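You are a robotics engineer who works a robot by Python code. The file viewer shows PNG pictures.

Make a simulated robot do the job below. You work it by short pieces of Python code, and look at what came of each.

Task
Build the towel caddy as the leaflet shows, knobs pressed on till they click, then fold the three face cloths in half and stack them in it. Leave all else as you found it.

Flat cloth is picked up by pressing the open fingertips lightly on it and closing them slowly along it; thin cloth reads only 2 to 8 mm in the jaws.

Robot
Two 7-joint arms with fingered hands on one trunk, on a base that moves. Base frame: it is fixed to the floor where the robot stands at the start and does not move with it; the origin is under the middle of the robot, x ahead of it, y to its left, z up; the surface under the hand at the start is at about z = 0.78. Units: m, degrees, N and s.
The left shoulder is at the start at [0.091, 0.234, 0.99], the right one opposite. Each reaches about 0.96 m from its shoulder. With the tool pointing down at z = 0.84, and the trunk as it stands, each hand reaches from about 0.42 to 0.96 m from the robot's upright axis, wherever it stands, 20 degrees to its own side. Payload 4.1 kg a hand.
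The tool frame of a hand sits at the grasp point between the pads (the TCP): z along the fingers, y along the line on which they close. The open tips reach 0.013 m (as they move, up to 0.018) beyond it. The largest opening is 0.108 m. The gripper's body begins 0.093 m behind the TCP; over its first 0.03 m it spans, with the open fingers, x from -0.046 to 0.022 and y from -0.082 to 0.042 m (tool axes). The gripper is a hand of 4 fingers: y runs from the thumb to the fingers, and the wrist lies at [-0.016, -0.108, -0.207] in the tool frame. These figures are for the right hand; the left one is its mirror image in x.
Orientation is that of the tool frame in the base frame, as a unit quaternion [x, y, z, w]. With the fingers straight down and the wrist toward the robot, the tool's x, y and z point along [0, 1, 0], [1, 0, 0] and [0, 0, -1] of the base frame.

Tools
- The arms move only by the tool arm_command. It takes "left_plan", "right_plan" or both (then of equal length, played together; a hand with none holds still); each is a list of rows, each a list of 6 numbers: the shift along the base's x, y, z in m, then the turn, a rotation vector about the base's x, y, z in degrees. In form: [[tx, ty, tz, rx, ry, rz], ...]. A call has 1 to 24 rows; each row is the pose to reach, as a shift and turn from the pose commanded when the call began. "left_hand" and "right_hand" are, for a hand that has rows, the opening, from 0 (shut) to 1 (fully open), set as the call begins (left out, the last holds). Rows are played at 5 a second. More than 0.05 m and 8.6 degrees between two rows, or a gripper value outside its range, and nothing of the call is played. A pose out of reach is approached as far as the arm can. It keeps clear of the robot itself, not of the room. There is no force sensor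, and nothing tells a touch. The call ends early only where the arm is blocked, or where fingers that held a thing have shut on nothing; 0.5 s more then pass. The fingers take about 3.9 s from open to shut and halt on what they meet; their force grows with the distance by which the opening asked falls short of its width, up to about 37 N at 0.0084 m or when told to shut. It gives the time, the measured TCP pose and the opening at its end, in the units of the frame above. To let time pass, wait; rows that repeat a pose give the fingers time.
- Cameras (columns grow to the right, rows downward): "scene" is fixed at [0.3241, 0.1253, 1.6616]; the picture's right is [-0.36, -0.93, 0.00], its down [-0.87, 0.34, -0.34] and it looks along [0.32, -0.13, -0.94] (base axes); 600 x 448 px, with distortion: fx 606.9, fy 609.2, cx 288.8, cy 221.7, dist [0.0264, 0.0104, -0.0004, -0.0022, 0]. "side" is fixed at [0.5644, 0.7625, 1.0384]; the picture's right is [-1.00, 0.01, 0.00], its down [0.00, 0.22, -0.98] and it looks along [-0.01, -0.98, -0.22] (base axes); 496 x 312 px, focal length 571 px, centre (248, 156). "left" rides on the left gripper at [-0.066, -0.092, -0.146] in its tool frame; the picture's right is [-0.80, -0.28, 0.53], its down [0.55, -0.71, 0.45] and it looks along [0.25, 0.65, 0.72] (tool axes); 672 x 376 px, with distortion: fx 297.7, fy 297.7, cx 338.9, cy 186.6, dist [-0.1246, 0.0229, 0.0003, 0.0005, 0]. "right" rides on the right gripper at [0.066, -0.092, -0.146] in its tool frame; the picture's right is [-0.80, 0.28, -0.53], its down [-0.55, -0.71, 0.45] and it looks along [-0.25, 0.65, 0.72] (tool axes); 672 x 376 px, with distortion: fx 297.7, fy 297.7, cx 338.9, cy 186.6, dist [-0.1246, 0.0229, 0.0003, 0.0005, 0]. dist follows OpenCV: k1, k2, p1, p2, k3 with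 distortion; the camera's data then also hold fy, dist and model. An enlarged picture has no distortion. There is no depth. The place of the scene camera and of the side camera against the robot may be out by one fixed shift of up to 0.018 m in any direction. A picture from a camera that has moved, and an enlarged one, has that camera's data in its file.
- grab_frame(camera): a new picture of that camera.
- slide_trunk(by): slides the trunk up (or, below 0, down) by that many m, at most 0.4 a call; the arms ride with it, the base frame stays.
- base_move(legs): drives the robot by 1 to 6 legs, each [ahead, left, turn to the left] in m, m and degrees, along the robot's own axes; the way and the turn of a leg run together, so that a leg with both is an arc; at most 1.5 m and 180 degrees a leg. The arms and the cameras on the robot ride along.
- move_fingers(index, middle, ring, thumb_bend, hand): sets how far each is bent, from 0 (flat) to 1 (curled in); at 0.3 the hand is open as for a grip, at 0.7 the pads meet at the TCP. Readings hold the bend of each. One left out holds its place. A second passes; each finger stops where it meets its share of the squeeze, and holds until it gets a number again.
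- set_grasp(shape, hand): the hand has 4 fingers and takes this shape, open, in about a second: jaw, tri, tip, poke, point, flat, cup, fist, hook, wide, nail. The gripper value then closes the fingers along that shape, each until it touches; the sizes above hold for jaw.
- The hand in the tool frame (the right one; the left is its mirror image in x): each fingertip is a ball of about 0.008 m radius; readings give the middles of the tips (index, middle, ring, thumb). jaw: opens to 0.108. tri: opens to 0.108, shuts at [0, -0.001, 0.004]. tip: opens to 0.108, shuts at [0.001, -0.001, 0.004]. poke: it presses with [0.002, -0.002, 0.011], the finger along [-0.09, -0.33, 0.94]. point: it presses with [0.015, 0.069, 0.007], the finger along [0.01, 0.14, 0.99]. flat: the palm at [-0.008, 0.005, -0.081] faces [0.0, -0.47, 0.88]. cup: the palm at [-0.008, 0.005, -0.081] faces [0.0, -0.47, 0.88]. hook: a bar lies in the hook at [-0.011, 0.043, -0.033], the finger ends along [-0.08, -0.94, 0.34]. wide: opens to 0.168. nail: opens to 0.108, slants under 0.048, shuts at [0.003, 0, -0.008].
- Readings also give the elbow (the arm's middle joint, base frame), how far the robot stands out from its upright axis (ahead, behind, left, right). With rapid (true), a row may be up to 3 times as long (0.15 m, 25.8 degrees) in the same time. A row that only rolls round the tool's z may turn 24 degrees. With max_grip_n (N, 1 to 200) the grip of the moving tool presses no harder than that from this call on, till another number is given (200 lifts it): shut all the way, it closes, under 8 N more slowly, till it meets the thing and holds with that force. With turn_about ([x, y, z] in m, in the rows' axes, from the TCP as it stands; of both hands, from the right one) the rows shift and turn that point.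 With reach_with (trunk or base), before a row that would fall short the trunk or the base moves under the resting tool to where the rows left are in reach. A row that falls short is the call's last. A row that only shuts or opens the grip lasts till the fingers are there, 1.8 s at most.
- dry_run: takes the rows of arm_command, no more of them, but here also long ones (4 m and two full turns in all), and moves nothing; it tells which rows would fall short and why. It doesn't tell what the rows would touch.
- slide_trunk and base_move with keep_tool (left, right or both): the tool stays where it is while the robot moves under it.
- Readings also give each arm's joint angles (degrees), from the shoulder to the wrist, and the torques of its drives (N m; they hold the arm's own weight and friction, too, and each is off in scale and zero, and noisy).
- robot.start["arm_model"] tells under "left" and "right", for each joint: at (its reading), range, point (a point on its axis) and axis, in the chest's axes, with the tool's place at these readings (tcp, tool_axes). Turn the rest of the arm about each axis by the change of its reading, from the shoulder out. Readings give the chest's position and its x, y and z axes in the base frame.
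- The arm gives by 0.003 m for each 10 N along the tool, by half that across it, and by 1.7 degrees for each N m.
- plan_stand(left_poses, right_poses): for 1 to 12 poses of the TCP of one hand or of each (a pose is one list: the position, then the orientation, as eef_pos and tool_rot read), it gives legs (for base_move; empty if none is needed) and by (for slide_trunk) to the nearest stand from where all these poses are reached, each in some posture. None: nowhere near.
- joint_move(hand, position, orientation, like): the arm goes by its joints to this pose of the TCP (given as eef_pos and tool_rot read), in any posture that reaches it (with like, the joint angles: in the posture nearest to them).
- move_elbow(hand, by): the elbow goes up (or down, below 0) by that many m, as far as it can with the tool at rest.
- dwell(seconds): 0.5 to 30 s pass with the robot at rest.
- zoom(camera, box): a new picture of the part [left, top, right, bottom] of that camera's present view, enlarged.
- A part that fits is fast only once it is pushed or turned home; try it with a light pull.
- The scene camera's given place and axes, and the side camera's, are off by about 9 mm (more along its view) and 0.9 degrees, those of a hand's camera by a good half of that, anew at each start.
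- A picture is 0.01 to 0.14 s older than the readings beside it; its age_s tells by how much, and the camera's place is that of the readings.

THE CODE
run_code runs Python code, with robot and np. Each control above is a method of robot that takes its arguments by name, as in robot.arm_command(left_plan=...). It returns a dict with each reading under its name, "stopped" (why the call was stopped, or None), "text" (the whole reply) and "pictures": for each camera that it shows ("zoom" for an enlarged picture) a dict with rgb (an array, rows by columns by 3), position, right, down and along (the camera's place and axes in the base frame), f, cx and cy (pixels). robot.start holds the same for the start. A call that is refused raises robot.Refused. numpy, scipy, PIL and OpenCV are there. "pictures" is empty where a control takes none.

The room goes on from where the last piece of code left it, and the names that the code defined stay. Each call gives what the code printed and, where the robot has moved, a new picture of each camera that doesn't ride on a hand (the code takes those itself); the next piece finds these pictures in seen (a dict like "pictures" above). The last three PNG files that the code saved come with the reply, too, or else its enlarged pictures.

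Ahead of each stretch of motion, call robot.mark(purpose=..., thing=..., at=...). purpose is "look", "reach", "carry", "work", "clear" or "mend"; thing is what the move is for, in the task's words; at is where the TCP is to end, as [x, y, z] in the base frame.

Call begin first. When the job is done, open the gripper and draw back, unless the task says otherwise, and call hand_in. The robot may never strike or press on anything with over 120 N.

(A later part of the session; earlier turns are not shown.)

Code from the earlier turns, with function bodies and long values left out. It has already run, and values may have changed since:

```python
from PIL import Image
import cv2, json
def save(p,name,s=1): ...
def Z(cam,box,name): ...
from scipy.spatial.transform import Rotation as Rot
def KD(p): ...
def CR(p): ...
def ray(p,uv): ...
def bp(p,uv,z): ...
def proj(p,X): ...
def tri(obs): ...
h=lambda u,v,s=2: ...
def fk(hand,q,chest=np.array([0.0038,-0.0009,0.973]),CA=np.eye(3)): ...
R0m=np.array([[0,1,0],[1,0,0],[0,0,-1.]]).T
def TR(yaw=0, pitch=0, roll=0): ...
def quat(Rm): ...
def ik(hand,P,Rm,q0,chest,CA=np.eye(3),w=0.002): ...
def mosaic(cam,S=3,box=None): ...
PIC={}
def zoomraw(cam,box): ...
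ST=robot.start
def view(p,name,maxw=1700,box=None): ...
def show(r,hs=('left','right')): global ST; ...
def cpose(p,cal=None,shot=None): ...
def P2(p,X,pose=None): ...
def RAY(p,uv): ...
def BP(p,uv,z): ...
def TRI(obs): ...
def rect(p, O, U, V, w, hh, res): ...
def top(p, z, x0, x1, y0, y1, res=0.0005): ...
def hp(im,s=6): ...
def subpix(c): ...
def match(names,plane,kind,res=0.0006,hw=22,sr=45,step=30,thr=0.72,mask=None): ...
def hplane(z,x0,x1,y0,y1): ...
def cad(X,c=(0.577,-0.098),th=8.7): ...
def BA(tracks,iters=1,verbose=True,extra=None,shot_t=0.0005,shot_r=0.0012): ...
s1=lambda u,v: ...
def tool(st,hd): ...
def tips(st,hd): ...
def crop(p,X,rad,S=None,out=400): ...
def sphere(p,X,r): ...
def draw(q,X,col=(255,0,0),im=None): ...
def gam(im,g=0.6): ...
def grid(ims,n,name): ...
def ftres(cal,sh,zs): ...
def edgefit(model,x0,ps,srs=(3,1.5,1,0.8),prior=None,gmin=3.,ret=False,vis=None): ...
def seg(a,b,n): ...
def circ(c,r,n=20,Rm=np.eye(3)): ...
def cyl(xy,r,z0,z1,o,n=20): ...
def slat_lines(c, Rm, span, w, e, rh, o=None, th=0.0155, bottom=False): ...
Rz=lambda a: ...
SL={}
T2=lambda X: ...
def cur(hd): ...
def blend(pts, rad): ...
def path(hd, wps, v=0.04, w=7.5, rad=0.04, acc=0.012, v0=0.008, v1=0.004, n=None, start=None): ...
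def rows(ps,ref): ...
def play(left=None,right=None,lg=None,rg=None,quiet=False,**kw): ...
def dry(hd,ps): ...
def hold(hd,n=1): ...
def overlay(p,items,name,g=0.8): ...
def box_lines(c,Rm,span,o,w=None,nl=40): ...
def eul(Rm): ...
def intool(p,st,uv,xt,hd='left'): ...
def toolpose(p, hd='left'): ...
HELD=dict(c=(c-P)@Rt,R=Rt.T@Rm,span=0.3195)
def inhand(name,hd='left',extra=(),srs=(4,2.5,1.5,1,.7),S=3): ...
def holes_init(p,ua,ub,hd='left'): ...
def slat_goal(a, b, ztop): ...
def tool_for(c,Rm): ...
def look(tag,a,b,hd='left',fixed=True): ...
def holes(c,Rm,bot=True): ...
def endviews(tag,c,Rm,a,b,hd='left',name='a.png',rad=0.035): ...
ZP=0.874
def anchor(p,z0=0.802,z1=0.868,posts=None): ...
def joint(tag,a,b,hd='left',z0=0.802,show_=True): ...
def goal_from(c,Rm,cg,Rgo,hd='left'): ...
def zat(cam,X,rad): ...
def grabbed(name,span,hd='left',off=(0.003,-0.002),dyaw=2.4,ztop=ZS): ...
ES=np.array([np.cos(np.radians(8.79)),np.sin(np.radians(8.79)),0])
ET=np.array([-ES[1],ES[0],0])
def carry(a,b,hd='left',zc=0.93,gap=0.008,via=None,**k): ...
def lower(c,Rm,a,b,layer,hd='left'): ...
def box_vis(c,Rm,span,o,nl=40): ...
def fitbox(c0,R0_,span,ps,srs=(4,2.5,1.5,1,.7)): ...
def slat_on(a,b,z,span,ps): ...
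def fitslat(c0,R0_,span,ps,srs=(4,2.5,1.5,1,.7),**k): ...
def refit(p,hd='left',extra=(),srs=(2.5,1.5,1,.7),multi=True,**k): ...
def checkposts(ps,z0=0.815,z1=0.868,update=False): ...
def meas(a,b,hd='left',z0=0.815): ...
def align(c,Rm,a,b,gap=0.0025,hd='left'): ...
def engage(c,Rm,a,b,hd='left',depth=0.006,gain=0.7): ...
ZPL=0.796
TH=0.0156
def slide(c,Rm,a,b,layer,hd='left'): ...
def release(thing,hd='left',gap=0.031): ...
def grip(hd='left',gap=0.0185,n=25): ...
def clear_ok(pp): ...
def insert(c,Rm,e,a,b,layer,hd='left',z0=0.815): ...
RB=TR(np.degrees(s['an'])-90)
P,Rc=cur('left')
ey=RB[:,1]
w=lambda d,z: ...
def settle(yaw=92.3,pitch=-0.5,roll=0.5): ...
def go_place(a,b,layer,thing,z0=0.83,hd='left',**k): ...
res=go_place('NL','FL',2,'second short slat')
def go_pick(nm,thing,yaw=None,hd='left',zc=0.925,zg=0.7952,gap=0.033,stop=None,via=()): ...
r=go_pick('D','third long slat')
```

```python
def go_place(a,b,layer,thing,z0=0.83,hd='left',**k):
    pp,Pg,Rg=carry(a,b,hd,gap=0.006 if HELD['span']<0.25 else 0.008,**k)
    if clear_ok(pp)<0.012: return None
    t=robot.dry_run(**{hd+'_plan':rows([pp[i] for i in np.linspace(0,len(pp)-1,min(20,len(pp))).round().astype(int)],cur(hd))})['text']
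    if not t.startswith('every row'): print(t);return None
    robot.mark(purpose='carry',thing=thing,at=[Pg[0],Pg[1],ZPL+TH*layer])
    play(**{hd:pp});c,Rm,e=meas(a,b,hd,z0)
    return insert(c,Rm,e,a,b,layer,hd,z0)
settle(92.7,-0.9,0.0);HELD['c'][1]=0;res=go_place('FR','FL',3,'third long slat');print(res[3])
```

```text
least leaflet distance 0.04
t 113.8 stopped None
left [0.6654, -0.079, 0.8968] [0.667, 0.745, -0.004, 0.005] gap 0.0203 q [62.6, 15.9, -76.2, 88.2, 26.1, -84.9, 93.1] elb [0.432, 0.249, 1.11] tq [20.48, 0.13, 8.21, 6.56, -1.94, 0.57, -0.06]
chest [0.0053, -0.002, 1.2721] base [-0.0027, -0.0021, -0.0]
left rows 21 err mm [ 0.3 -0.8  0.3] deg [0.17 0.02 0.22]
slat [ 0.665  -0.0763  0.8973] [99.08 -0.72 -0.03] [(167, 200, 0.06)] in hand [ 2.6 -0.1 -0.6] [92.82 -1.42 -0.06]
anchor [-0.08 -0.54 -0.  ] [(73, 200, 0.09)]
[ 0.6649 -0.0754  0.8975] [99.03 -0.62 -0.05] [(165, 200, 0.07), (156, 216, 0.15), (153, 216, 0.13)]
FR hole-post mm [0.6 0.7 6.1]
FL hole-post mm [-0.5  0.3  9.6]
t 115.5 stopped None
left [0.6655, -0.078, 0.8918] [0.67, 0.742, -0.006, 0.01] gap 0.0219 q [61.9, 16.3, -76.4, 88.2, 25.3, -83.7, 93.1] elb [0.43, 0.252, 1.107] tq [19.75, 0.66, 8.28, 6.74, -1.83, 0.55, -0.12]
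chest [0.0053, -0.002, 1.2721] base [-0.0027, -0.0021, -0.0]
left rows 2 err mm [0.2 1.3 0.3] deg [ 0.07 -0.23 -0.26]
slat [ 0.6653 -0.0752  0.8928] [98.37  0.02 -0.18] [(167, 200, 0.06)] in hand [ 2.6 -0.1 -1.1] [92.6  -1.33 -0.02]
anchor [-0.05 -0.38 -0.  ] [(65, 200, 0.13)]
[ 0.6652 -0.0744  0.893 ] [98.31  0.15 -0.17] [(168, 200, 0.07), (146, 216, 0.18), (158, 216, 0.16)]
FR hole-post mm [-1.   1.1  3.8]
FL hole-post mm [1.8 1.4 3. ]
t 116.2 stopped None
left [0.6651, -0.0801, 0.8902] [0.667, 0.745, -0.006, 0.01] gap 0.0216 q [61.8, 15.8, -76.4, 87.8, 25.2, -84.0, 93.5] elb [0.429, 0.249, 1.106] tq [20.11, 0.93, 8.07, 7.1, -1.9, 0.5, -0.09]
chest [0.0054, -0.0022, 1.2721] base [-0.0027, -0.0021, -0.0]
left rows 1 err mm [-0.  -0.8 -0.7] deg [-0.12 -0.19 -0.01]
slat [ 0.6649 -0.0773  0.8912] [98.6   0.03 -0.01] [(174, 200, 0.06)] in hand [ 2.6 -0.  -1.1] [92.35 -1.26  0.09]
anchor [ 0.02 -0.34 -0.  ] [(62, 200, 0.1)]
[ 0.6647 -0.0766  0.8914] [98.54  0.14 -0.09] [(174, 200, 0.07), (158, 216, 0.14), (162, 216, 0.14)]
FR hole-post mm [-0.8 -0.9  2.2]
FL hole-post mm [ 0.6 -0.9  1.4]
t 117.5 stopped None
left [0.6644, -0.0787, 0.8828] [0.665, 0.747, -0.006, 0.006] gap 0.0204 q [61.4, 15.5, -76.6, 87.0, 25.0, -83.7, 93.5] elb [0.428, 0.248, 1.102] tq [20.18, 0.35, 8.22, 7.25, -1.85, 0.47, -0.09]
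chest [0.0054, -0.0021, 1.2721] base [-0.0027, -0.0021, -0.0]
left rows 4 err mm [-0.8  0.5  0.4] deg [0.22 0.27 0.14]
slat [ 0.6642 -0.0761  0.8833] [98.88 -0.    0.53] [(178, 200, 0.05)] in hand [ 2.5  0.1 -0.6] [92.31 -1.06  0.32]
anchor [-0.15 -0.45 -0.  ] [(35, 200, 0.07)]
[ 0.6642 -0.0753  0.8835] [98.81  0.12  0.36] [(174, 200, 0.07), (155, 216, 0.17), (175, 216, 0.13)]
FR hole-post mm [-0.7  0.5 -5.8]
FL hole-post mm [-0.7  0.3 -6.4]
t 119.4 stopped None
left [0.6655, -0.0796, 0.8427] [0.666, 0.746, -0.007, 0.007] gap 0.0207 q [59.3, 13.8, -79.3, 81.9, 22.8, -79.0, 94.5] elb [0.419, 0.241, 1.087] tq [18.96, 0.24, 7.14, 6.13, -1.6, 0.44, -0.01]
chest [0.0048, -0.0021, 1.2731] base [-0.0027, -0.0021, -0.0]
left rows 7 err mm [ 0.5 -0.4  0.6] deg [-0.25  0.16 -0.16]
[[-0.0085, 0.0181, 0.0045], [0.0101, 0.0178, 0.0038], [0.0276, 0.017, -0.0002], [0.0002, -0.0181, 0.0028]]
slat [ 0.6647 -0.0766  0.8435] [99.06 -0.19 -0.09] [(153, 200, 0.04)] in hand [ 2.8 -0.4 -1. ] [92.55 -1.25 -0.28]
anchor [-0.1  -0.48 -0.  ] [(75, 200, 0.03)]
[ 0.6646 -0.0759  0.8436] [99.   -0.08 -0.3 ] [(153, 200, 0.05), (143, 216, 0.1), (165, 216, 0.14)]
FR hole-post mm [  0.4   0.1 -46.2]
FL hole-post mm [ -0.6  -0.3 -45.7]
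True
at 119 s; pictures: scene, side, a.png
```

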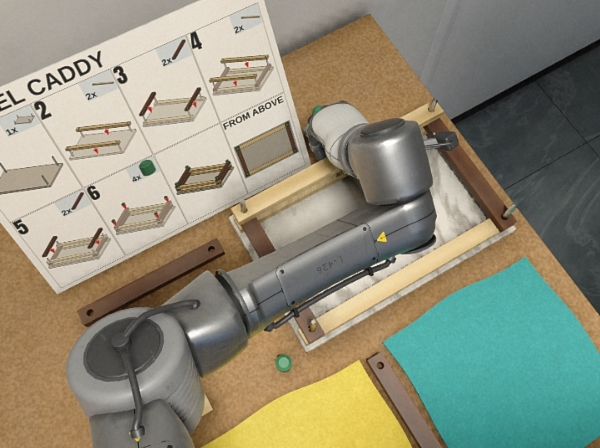

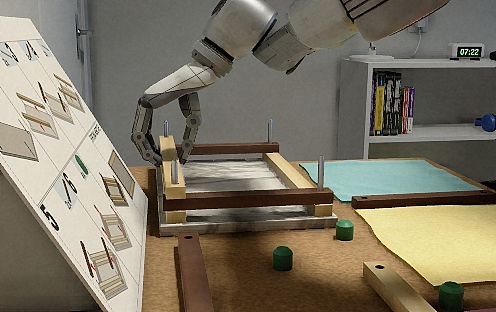

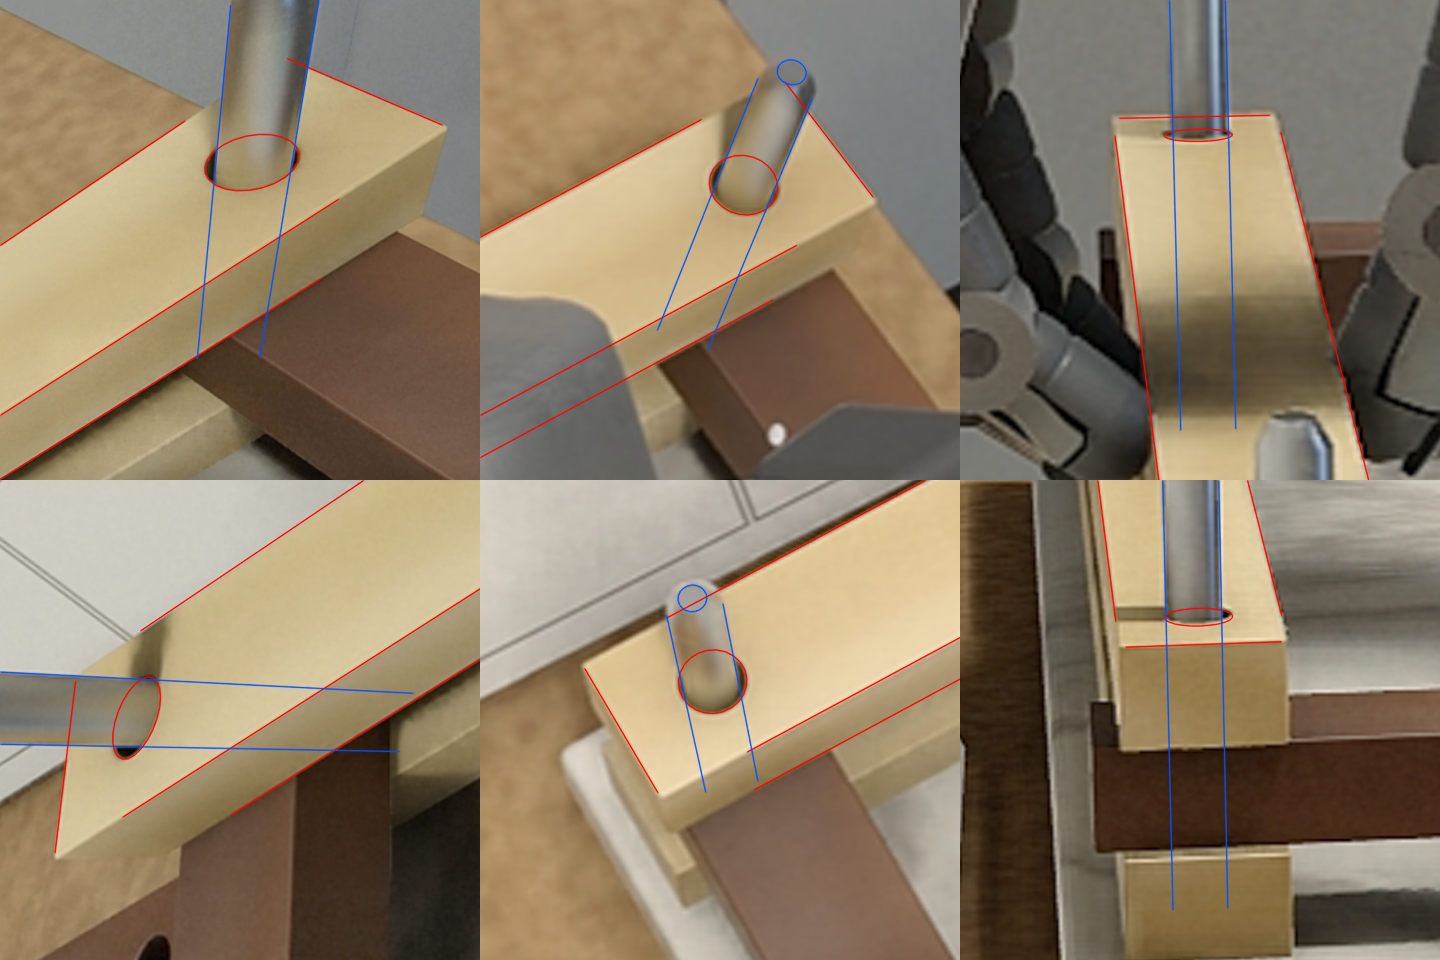

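```python
print('pink edge',BP(PIC['side1'],(1440,928),0.786)@np.c_[ES,ET])
release('third long slat')
r=go_pick('A','fourth long slat');print(r['left_fingertips'])
grip();c,Rm=grabbed('leftA',0.3195,dyaw=3.0,off=(0.003,0.0),ztop=0.7958)
```

```text
pink edge [0.3826 0.244 ]
t 125.9 stopped None
left [0.3917, 0.3845, 0.7953] [0.661, 0.75, 0.001, 0.002] gap 0.0323 q [28.9, 84.3, -96.5, 125.9, -19.3, -51.2, 118.7] elb [0.163, 0.61, 1.226] tq [8.28, 9.83, 4.71, 7.79, -0.96, -0.05, -0.14]
chest [0.0035, 0.0005, 1.273] base [-0.0027, -0.0021, -0.0]
left rows 20 err mm [0.1 0.5 0.1] deg [-0.07 -0.25 -0.09]
[[-0.0091, 0.0247, 0.0045], [0.0104, 0.0245, 0.0044], [0.0269, 0.0248, -0.0005], [0.0023, -0.0239, 0.0026]]
gap 0.021 [[-0.008, 0.0182, 0.0042], [0.0089, 0.0165, 0.0038], [0.0277, 0.0184, 0.0002], [-0.0001, -0.0174, 0.0016]] None
slat [0.3913 0.3869 0.7962] [100.49  -0.01   1.04] [(173, 200, 0.09)] in hand [ 2.4 -0.1 -1. ] [93.27 -0.17  1.19]
tips in slat frame [[-11.5, -17.7, -4.9], [5.4, -17.0, -4.5], [24.1, -19.9, -0.9], [-1.6, 17.4, -3.1]]
at 127 s; pictures: scene, side, a.png
```

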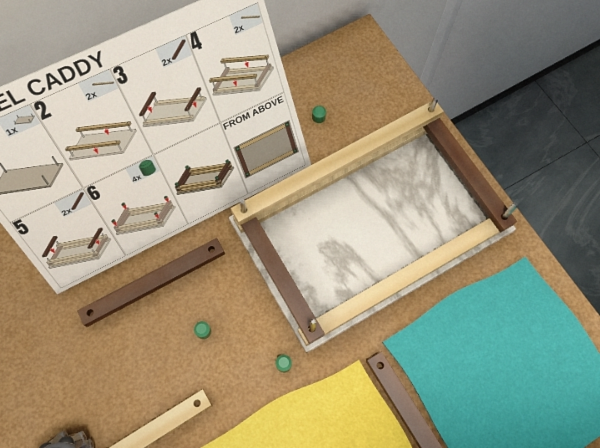

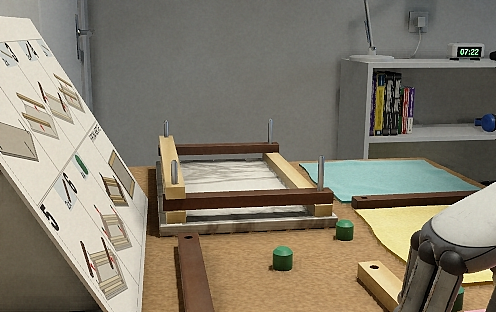

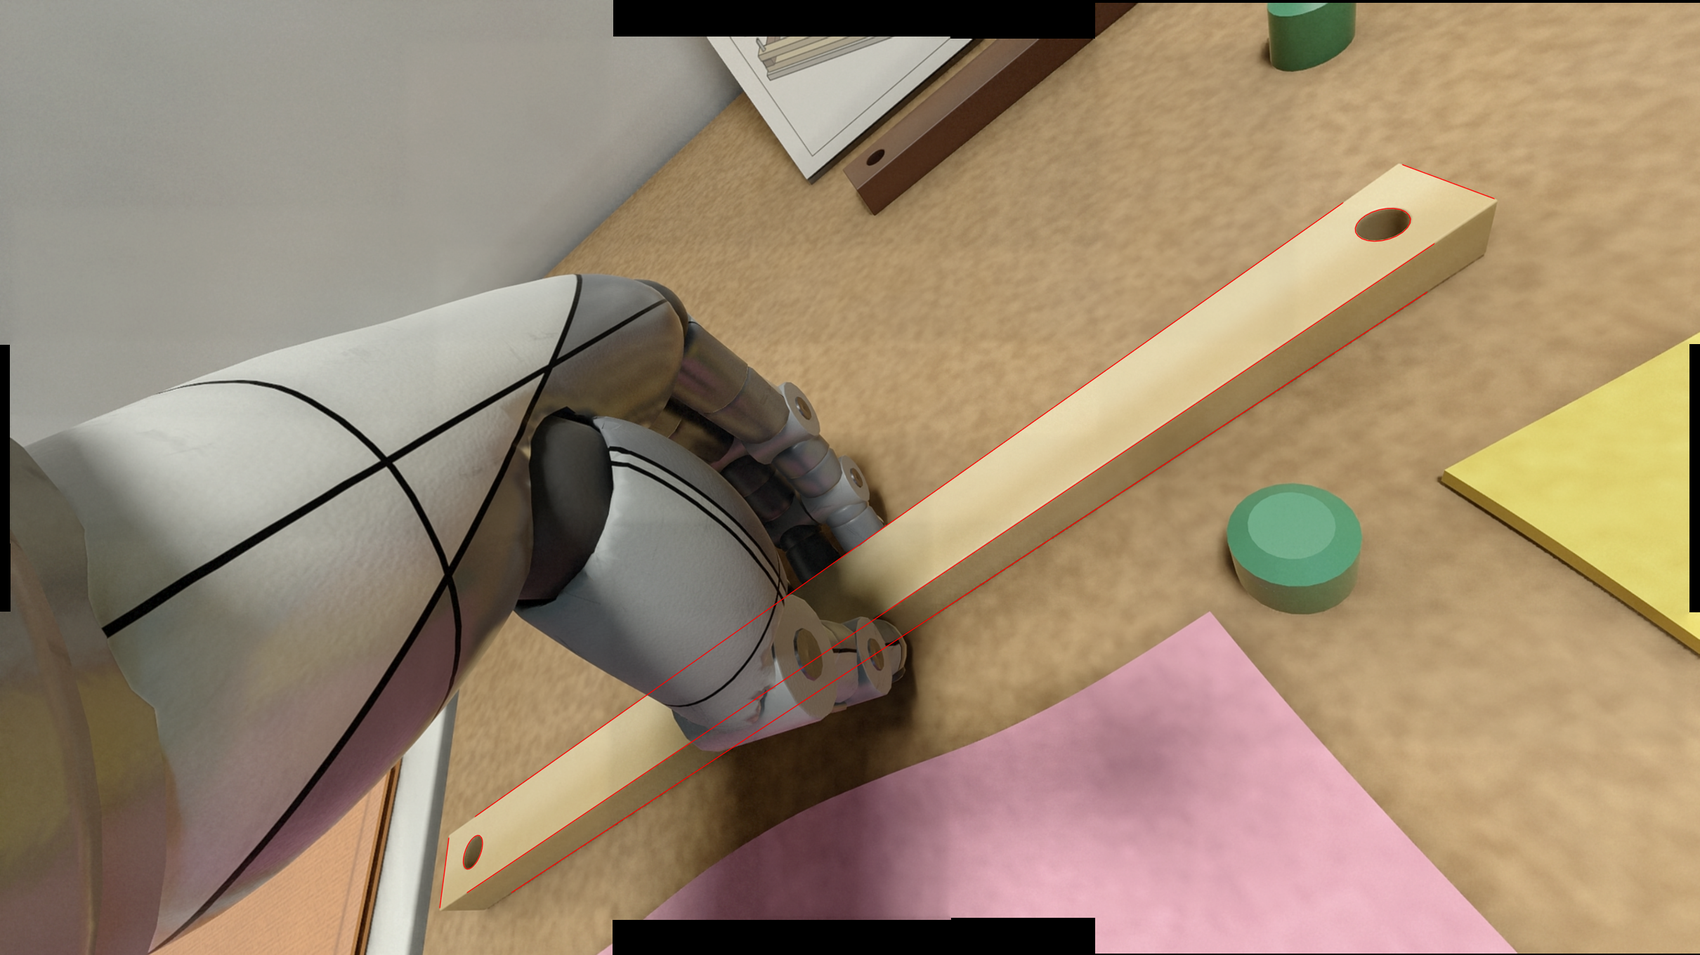

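```python
def insert(c,Rm,e,a,b,layer,hd='left',z0=0.815):
    for it in range(3):
        if np.linalg.norm(e[:,:2],axis=1).max()<0.0018 and e[:,2].max()<0.012: break
        align(c,Rm,a,b,hd=hd);c,Rm,e=meas(a,b,hd,z0)
    else:
        if np.linalg.norm(e[:,:2],axis=1).max()>=0.0018: print('NOT ALIGNED');return c,Rm,e,False
    h0=HELD['c'].copy()
    engage(c,Rm,a,b,hd,depth=0.005);c,Rm,e=meas(a,b,hd,z0)
    if e[:,2].max()>-0.003 or np.linalg.norm(e[:,:2],axis=1).max()>0.0018 or np.linalg.norm(HELD['c']-h0)>0.002: print('NOT ENGAGED');return c,Rm,e,False
    slide(c,Rm,a,b,layer,hd);c,Rm,e=meas(a,b,hd,z0)
    return c,Rm,e,True
settle(92.7,-1.0,0.0);HELD['c'][1]=0;res=go_place('NR','NL',3,'fourth long slat');print(res[3])
```

```text
least leaflet distance 0.194
left hand would fall short: row 6, 7, 8, 9, 10, 11, 12, 13, 14, 15, 16, 17, 18, 19, 20 (row 6: joint 3, 4 at its end (1 is at the shoulder); short by 0.035 m and 0.0 degrees; another posture of the arm reaches the last pose; with reach_with the robot looks for a place from which the rows are in reach)
left fingertips at the last pose, as now bent (base frame): [[0.496, -0.114, 0.893], [0.493, -0.097, 0.893], [0.492, -0.079, 0.896], [0.461, -0.109, 0.895]]
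Traceback (most recent call last):
  File "code55", line 13, in <module>
    settle(92.7,-1.0,0.0);HELD['c'][1]=0;res=go_place('NR','NL',3,'fourth long slat');print(res[3])
                                                                                            ~~~^^^
TypeError: 'NoneType' object is not subscriptable
at 127 s; pictures: scene, side
```

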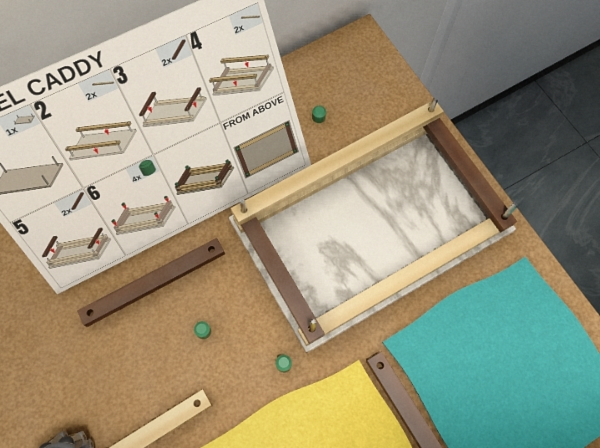

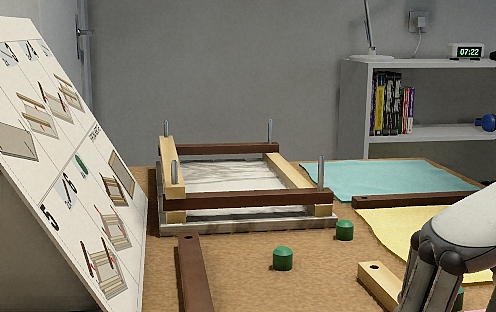

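```python
def drytext(hd,pp): return robot.dry_run(**{hd+'_plan':rows([pp[i] for i in np.linspace(0,len(pp)-1,min(22,len(pp))).round().astype(int)],cur(hd))})['text']
Pg,Rg=tool_for(*slat_goal('NR','NL',ZP+TH+0.008));P,Rc=cur('left')
for xm in(0.48,0.51):
    pp=path('left',[(P+[0,0,0.06],None),((xm,0.33,0.925),Rg),((xm+0.02,0.12,0.93),Rg),((Pg[0],Pg[1],0.925),Rg),(Pg,Rg,0.015)],rad=[0.03,0.08,0.08,0.035],acc=0.009,v0=0.004,v1=0.002)
    t=drytext('left',pp);print(xm,len(pp),t)
    if t.startswith('every'): break
print(min(p_[2] for p_,_ in pp if p_[1]<0.29))
```

```text
0.48 21 every row is in reach
left fingertips at the last pose, as now bent (base frame): [[0.496, -0.114, 0.893], [0.493, -0.097, 0.893], [0.492, -0.079, 0.896], [0.461, -0.109, 0.895]]
0.8966428292851857
at 127 s; pictures: scene, side
```

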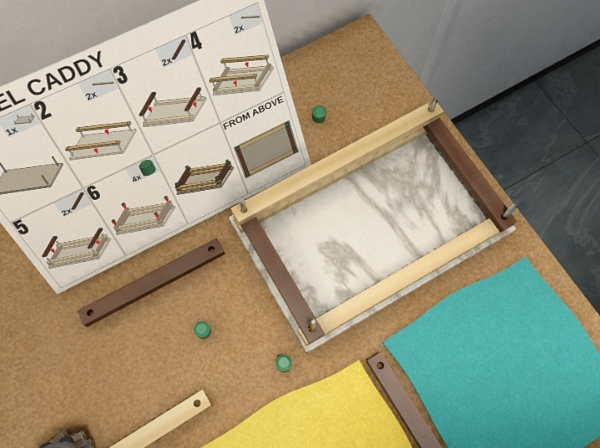

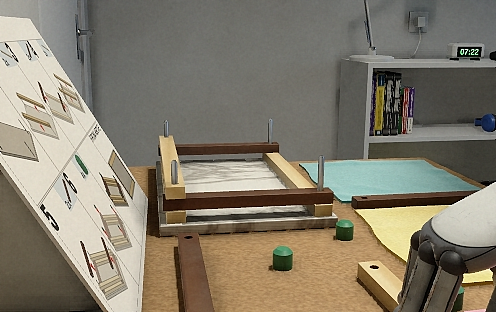

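```python
robot.mark(purpose='carry',thing='fourth long slat',at=[Pg[0],Pg[1],ZPL+TH*3])
r=play(left=pp)
if not r['stopped']:
    c,Rm,e=meas('NR','NL','left',0.83);res=insert(c,Rm,e,'NR','NL',3,'left',0.83);print(res[3])
```

```text
t 132.7 stopped None
left [0.4775, -0.1079, 0.8966] [0.668, 0.744, -0.005, 0.006] gap 0.0195 q [65.8, 14.4, -92.0, 115.4, 27.8, -103.3, 120.7] elb [0.437, 0.234, 1.12] tq [16.31, -0.16, 8.05, 7.05, -1.79, -0.04, -0.11]
chest [0.0048, -0.0022, 1.2727] base [-0.0027, -0.0021, -0.0]
left rows 21 err mm [-0.3 -0.8 -0. ] deg [0.1  0.03 0.09]
slat [ 0.4765 -0.1061  0.8964] [99.61 -0.36 -0.4 ] [(174, 200, 0.07)] in hand [ 1.8 -0.9  0. ] [93.55 -1.28 -0.4 ]
anchor [-0.95 -0.6  -0.  ] [(105, 200, 0.09)]
[ 0.4772 -0.1052  0.8965] [99.52 -0.29 -0.56] [(174, 200, 0.13), (81, 216, 0.39), (145, 216, 0.13)]
NR hole-post mm [ 1.9 -0.2  6.1]
NL hole-post mm [-2.3 -0.6  7.8]
t 133.6 stopped None
left [0.4777, -0.1071, 0.8927] [0.672, 0.74, -0.009, 0.007] gap 0.0201 q [65.4, 14.9, -92.3, 115.4, 27.2, -102.2, 120.4] elb [0.436, 0.238, 1.119] tq [16.35, -0.5, 7.94, 6.64, -1.77, 0.0, -0.06]
chest [0.0048, -0.0022, 1.2727] base [-0.0027, -0.0021, -0.0]
left rows 2 err mm [-0.1  0.3  0.5] deg [-0.05 -0.29  0.1 ]
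slat [ 0.4767 -0.1051  0.8929] [98.69  0.67 -0.73] [(178, 200, 0.07)] in hand [ 1.9 -0.8 -0.3] [93.16 -0.6  -1.01]
anchor [-0.98 -0.52  0.  ] [(96, 200, 0.09)]
[ 0.4776 -0.1046  0.8929] [98.71  0.66 -0.87] [(176, 200, 0.09), (53, 216, 0.48), (149, 216, 0.09)]
NR hole-post mm [ 0.2 -0.1  5.2]
NL hole-post mm [0.5 0.1 1.5]
t 135.2 stopped None
left [0.4781, -0.1069, 0.8842] [0.672, 0.741, -0.012, -0.003] gap 0.0197 q [64.9, 14.7, -92.3, 114.2, 27.8, -101.3, 119.6] elb [0.434, 0.237, 1.115] tq [16.2, 0.07, 7.85, 6.88, -1.78, -0.06, -0.11]
chest [0.0049, -0.0023, 1.2727] base [-0.0027, -0.0021, -0.0]
left rows 6 err mm [ 0.5  0.3 -0.2] deg [0.15 0.4  0.03]
slat [ 0.477  -0.1048  0.8842] [98.74 -0.19  0.3 ] [(176, 200, 0.06)] in hand [ 2.  -0.9 -0.2] [93.19 -0.82 -1.01]
anchor [-0.93 -0.46 -0.  ] [(70, 200, 0.09)]
[ 0.4778 -0.1043  0.8843] [98.69 -0.16  0.12] [(174, 200, 0.1), (56, 216, 0.44), (140, 216, 0.08)]
NR hole-post mm [-0.   0.4 -5.7]
NL hole-post mm [ 0.4  0.6 -4.8]
t 137.2 stopped None
left [0.4776, -0.1075, 0.8437] [0.672, 0.741, -0.012, -0.003] gap 0.0188 q [62.8, 13.6, -96.1, 109.6, 24.7, -97.2, 120.5] elb [0.426, 0.235, 1.099] tq [15.57, -0.86, 7.22, 7.29, -1.43, 0.41, -0.05]
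chest [0.0045, -0.0021, 1.2726] base [-0.0027, -0.0021, -0.0]
left rows 7 err mm [-0.3 -0.1  1. ] deg [ 0.07  0.07 -0.04]
[[-0.0097, 0.0178, 0.0039], [0.0106, 0.0178, 0.0042], [0.0282, 0.0169, 0.0001], [0.0007, -0.0182, 0.0035]]
slat [ 0.4765 -0.1052  0.8436] [98.74 -0.11  0.42] [(155, 200, 0.05)] in hand [ 2.1 -0.8  0. ] [93.2  -0.71 -0.83]
anchor [-1.01 -0.42  0.  ] [(86, 200, 0.07)]
[ 0.4775 -0.1048  0.8436] [98.73 -0.11  0.08] [(155, 200, 0.06), (48, 216, 0.44), (138, 216, 0.1)]
NR hole-post mm [ -0.2  -0.1 -46.3]
NL hole-post mm [ -0.    0.1 -45.6]
True
at 137 s; pictures: scene, side, a.png
```

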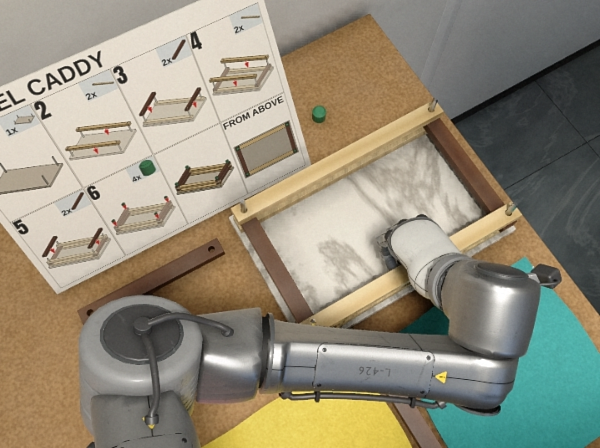

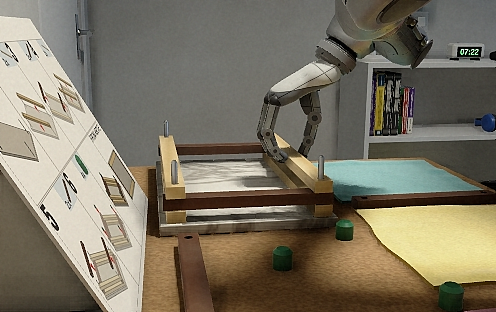

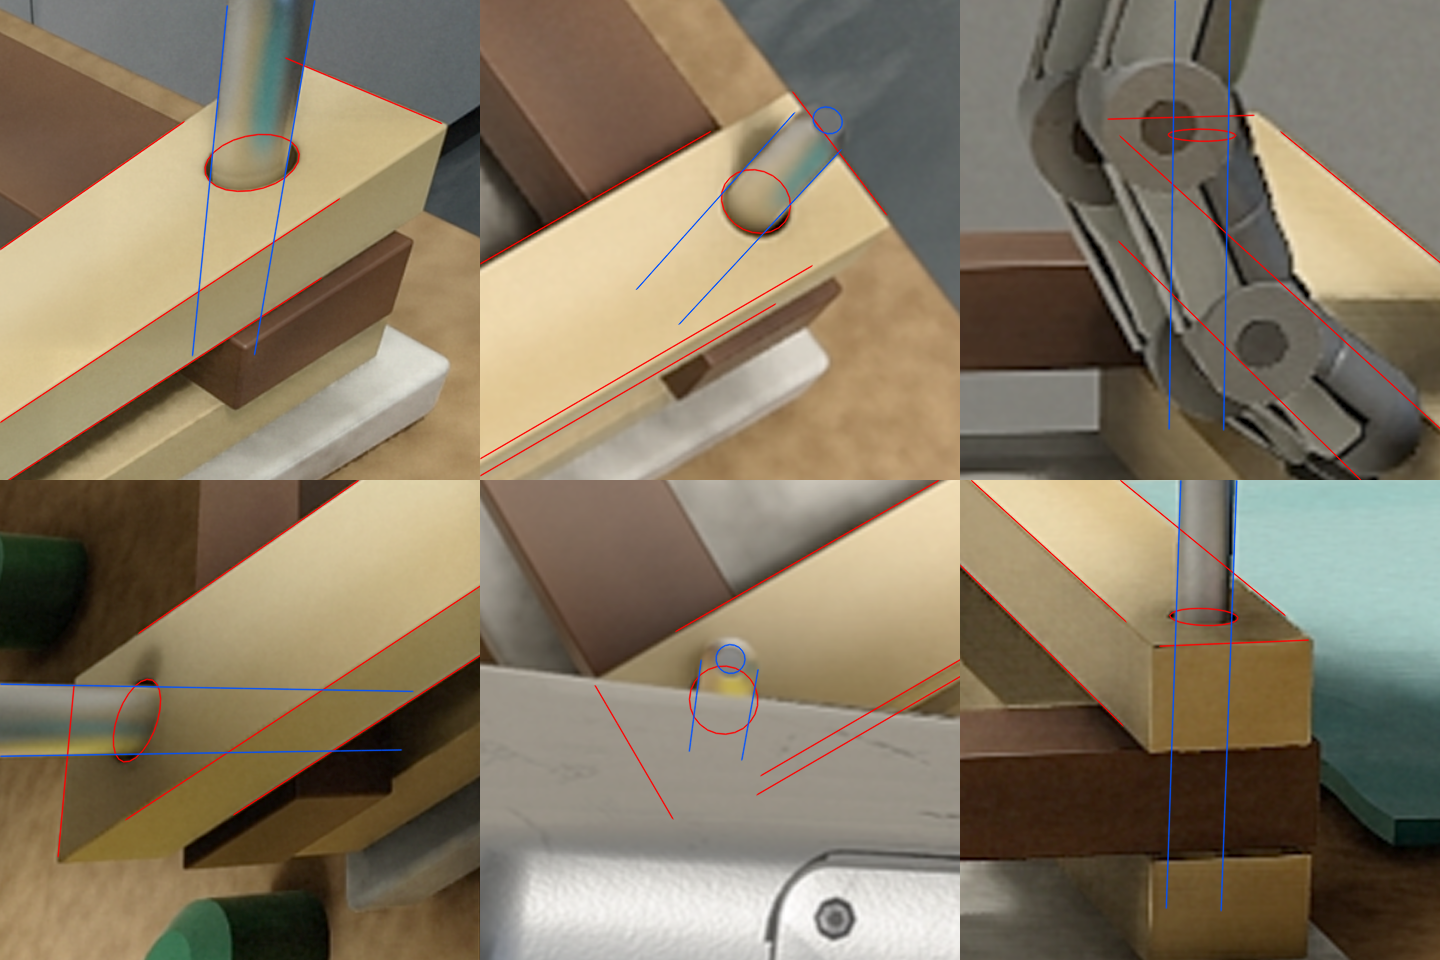

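```python
def tops(p,z,s0,s1_,t0,t1,res=0.0005):
    O=ES*s1_+ET*t1+[0,0,z];return rect(p,O,-ET,-ES,int((t1-t0)/res),int((s1_-s0)/res),res)[0]
def ticks(im,s1_,t1,res,step=0.05):
    im=im.copy()
    for s_ in np.arange(np.floor(s1_/step)*step,s1_-im.shape[0]*res,-step):
        j=int(round((s1_-s_)/res));im[j:j+1,::4]=(255,255,255);cv2.putText(im,'%.2f'%s_,(2,j-2),0,0.45,(255,255,255),1)
    for t_ in np.arange(np.floor(t1/step)*step,t1-im.shape[1]*res,-step):
        i=int(round((t1-t_)/res));im[::4,i:i+1]=(255,255,255);cv2.putText(im,'%.2f'%t_,(i+2,12),0,0.45,(255,255,255),1)
    return im
ZC=0.7855
ims=[ticks(tops(PIC[n],ZC,0.08,0.45,-0.43,0.55,0.0007),0.45,0.55,0.0007) for n in('scene1','side1')]
Image.fromarray(np.vstack(ims)).save('a.png')
ims=[ticks(tops(PIC[n],ZC,0.08,0.45,-0.43,0.55,0.0007),0.45,0.55,0.0007) for n in('right1','leftA')]
Image.fromarray(np.vstack(ims)).save('b.png')
print({n:(SL[n]['c']@np.c_[ES,ET]).round(4) for n in('S1','S4')})
```

```text
{'S1': array([0.6343, 0.1426]), 'S4': array([ 0.2761, -0.0758])}
at 137 s; pictures: a.png, b.png
```

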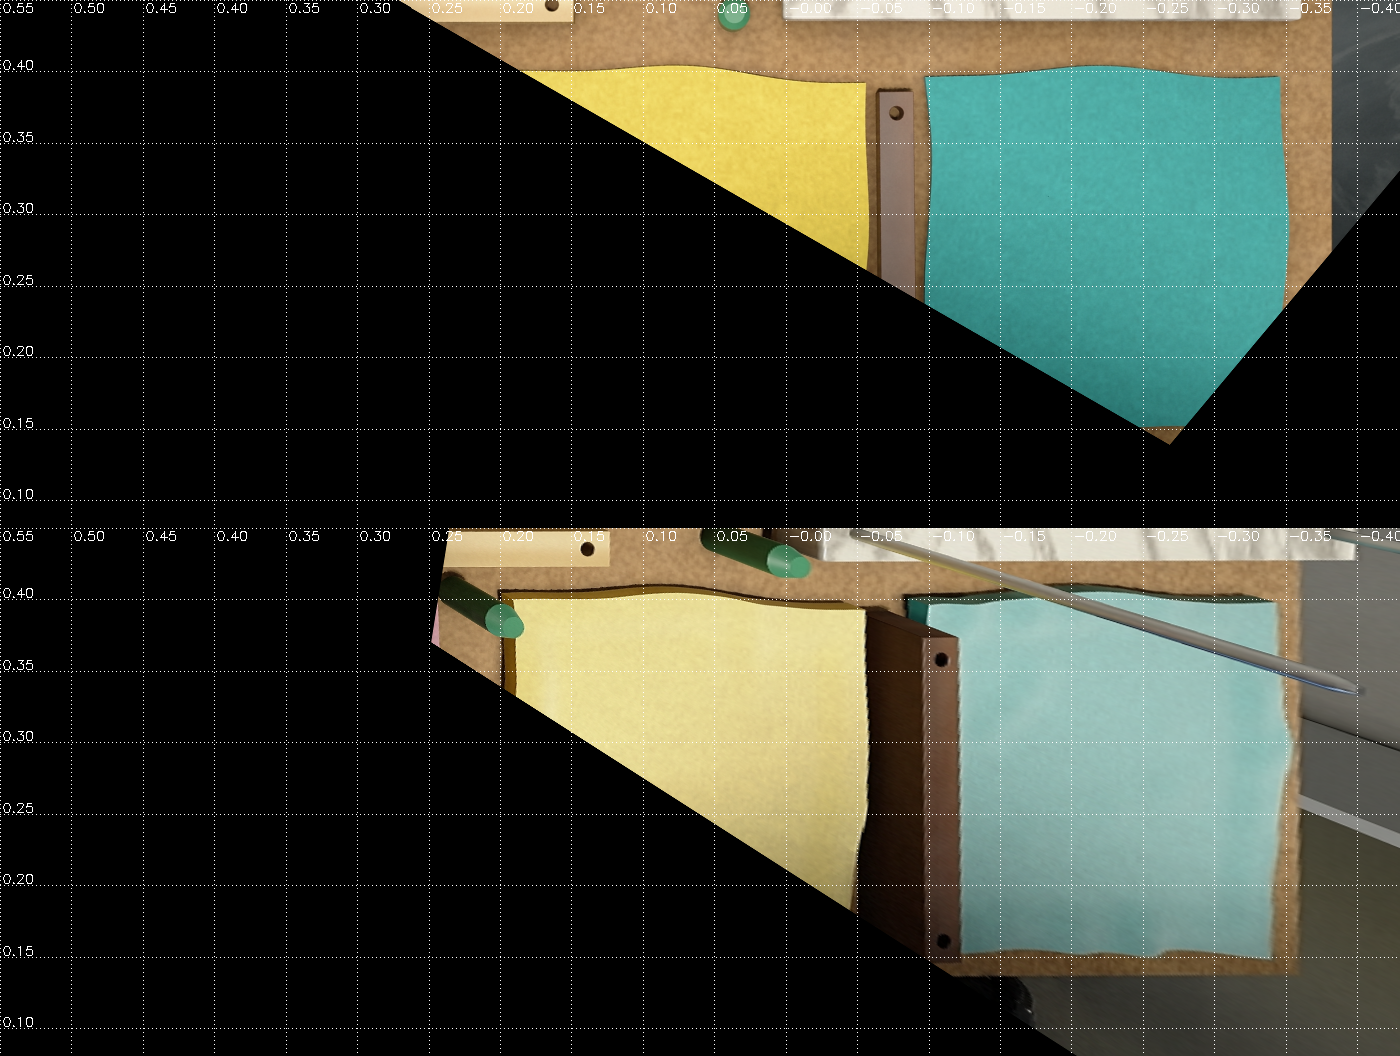

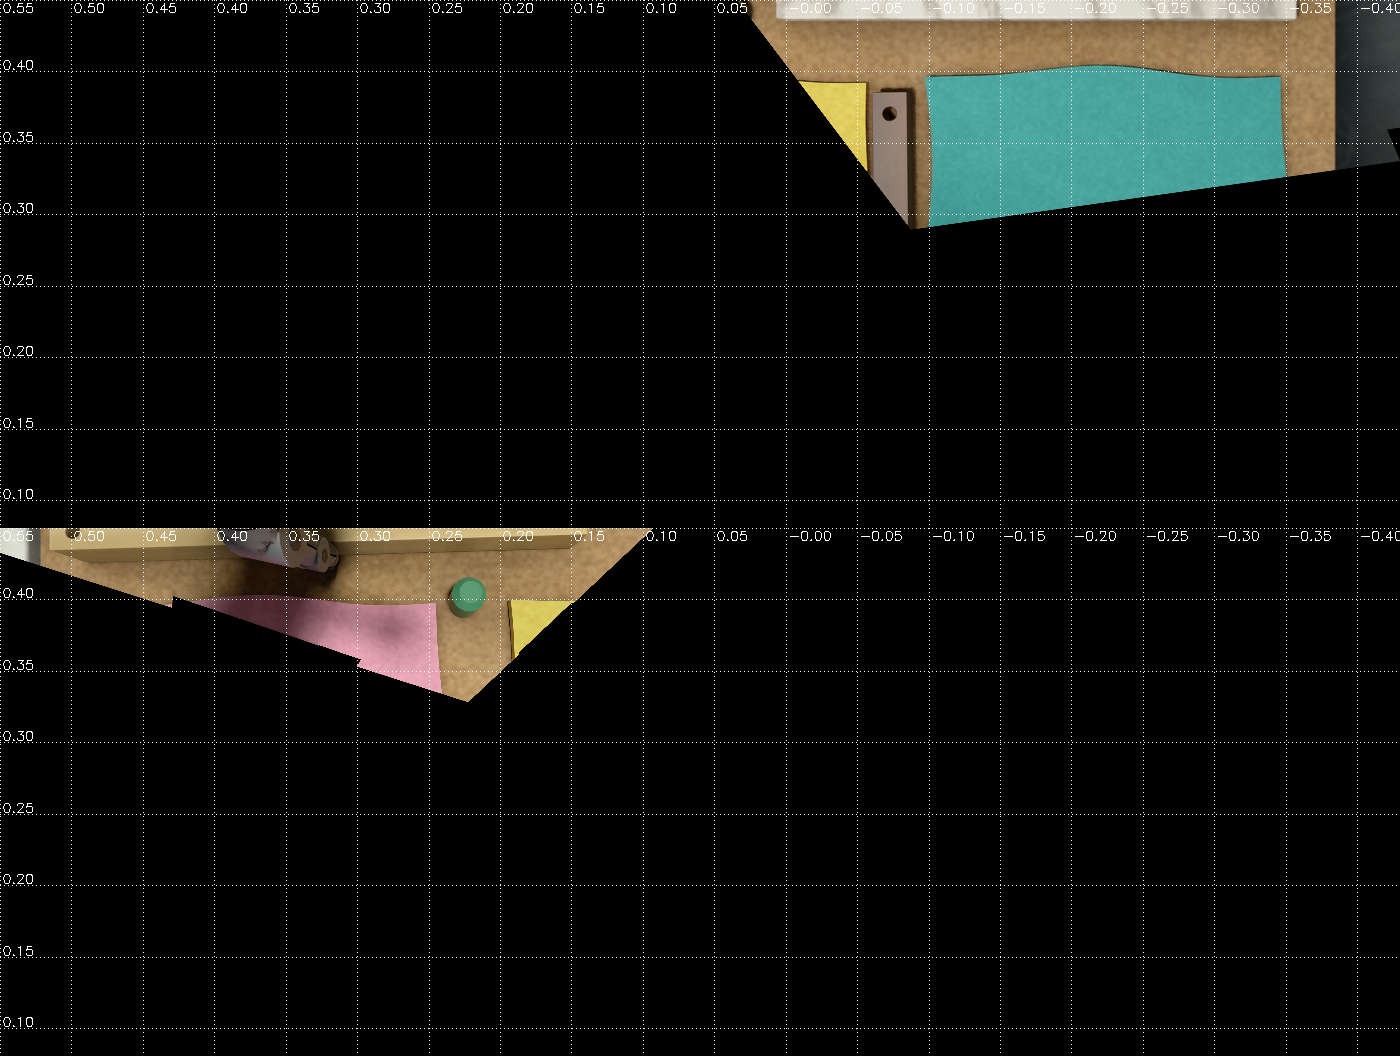

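```python
s=SL['S4'];print(np.degrees(s['an']))
c4,R4,info,_=fitbox(s['c'],Rz(s['an']+np.pi),0.1895,[PIC['scene1'],PIC['side1'],PIC['right1']],srs=(2,1.5,1,.7));print(c4,eul(R4),info)
RB=TR(eul(R4)[0]-90-1.5);G=c4-RB[:,0]*0.003;G[2]=0.7972
P,Rc=cur('left');Rmid=TR(-45)
pp=path('left',[(P+[0,0,0.05],None),((0.39,-0.09,0.89),Rmid),((G[0],G[1],0.85),RB),((G[0],G[1],0.817),RB,0.015)],rad=[0.03,0.04,0.03],v1=0.003,w=8)
print(len(pp),drytext('left',pp))
HELD['span']=0.1895;settle();HELD['c']=np.array([0.003,0,0.001]);Pg,Rg=tool_for(*slat_goal('NR','FR',ZP+TH+0.006))
p2=path('left',[(G+[0,0,0.04],None),((0.36,-0.10,0.89),RB),((0.45,-0.17,0.925),Rg),((Pg[0],Pg[1],0.925),Rg),(Pg,Rg,0.015)],start=(G,RB),rad=[0.02,0.05,0.05,0.03],acc=0.009,v0=0.004,v1=0.002)
print(drytext('left',pp[::2]+[(G,RB)]+p2[::2]))
q=np.array(ST['left_joint angles']);ch=np.array(ST['chest position'])
for p_,r_ in pp[::2]+p2[:10:2]:
    q,e_,pts=ik('left',p_,r_,q,ch);print(p_.round(3),q.round(0),round(e_,4),pts[3].round(2))
```

```text
-170.8710348275585
[ 0.2845 -0.0336  0.7957] [ 9.51 -0.07 -0.14] [(80, 200, 0.2), (146, 216, 0.1), (66, 200, 0.19)]
17 every row is in reach
left fingertips at the last pose, as now bent (base frame): [[0.275, -0.053, 0.812], [0.294, -0.05, 0.812], [0.311, -0.047, 0.816], [0.28, -0.016, 0.813]]
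every row is in reach
left fingertips at the last pose, as now bent (base frame): [[0.585, -0.267, 0.898], [0.604, -0.264, 0.898], [0.622, -0.262, 0.902], [0.591, -0.23, 0.899]]
[ 0.478 -0.108  0.857] [ 69.  14. -99. 111.  30. -95. 125.] 0.0 [0.44 0.23 1.14]
[ 0.463 -0.105  0.89 ] [  74.   16. -101.  118.   32.  -94.  126.] 0.0 [0.46 0.23 1.17]
[ 0.441 -0.1    0.892] [ 66.  20. -97. 123.  22. -91. 107.] 0.0 [0.44 0.27 1.13]
[ 0.413 -0.094  0.89 ] [ 55.  23. -92. 127.  15. -87.  85.] 0.0 [0.41 0.31 1.08]
[ 0.382 -0.084  0.885] [ 48.  26. -88. 131.  13. -80.  66.] 0.0 [0.37 0.34 1.04]
[ 0.337 -0.063  0.87 ] [ 43.  31. -90. 135.  14. -72.  51.] 0.0 [0.35 0.37 1.03]
[ 0.298 -0.043  0.855] [ 46.  36. -97. 138.  15. -62.  42.] 0.0 [0.35 0.4  1.06]
[ 0.285 -0.036  0.84 ] [ 43.  36. -97. 137.  16. -59.  35.] 0.0 [0.34 0.41 1.04]
[ 0.282 -0.034  0.817] [ 34.  36. -91. 135.  16. -61.  27.] 0.0 [0.29 0.41 1.01]
[ 0.282 -0.034  0.806] [ 30.  35. -89. 133.  16. -61.  23.] 0.0 [0.27 0.41 0.99]
[ 0.292 -0.043  0.844] [ 43.  35. -95. 136.  17. -60.  35.] 0.0 [0.34 0.4  1.04]
[ 0.343 -0.086  0.878] [ 50.  30. -88. 132.  30. -61.  33.] 0.0 [0.38 0.36 1.06]
[ 0.401 -0.132  0.906] [ 57.  26. -81. 123.  42. -59.  28.] 0.0 [0.41 0.32 1.09]
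[ 0.464 -0.177  0.923] [ 64.  21. -78. 110.  53. -55.  21.] 0.0 [0.44 0.28 1.13]
at 137 s; pictures: scene, side
```

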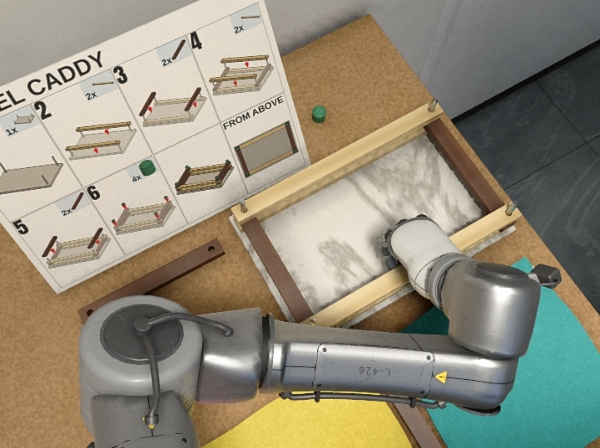

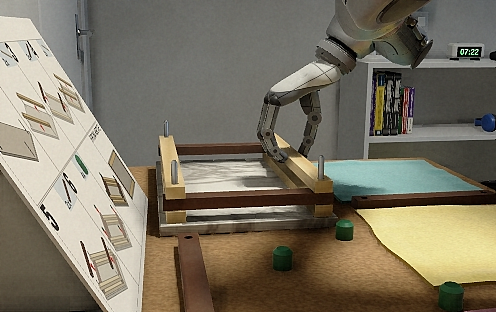

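```python
release('fourth long slat',gap=0.029)
P,Rc=cur('left')
pp=path('left',[(P+[0,0,0.05],None),((0.39,-0.09,0.89),Rmid),((G[0],G[1],0.85),RB),((G[0],G[1],0.817),RB,0.015)],rad=[0.03,0.04,0.03],v1=0.003,w=8)
robot.mark(purpose='reach',thing='third short slat',at=G.tolist())
r=play(left=pp);print(r['left_fingertips'])
p=PIC['leftS']=mosaic('left',3)
c,Rm,info,mdl=fitbox(c4,R4,0.1895,[p],srs=(3,2,1.2,.7));print(c,eul(Rm),info,((tips(ST,'left')-c)@Rm*1000).round(1))
overlay(p,mdl(p)+[sphere(p,t,0.008) for t in tips(ST,'left')],'a.png')
```

```text
t 142.1 stopped None
left [0.2809, -0.0343, 0.8165] [0.998, 0.07, -0.001, 0.003] gap 0.0275 q [65.7, 32.1, -122.9, 130.7, -4.2, -46.4, 71.1] elb [0.426, 0.356, 1.145] tq [13.6, 1.75, 5.66, 10.44, -1.39, 0.74, -0.12]
chest [0.0045, -0.0014, 1.2735] base [-0.0027, -0.0021, -0.0]
left rows 17 err mm [-0.6 -0.3 -0.5] deg [-0.35  0.09  0.01]
[[-0.0091, 0.0226, 0.0053], [0.0103, 0.0217, 0.0046], [0.0287, 0.0231, 0.0005], [0.0011, -0.0236, 0.0039]]
[ 0.2818 -0.0336  0.7956] [ 9.57 -0.23  0.17] [(157, 200, 0.05)] [[-10.7 -22.9  15.8]
 [  8.8 -22.5  16.4]
 [ 27.1 -24.4  20.4]
 [  0.8  23.   16.7]]
at 142 s; pictures: scene, side, a.png
```

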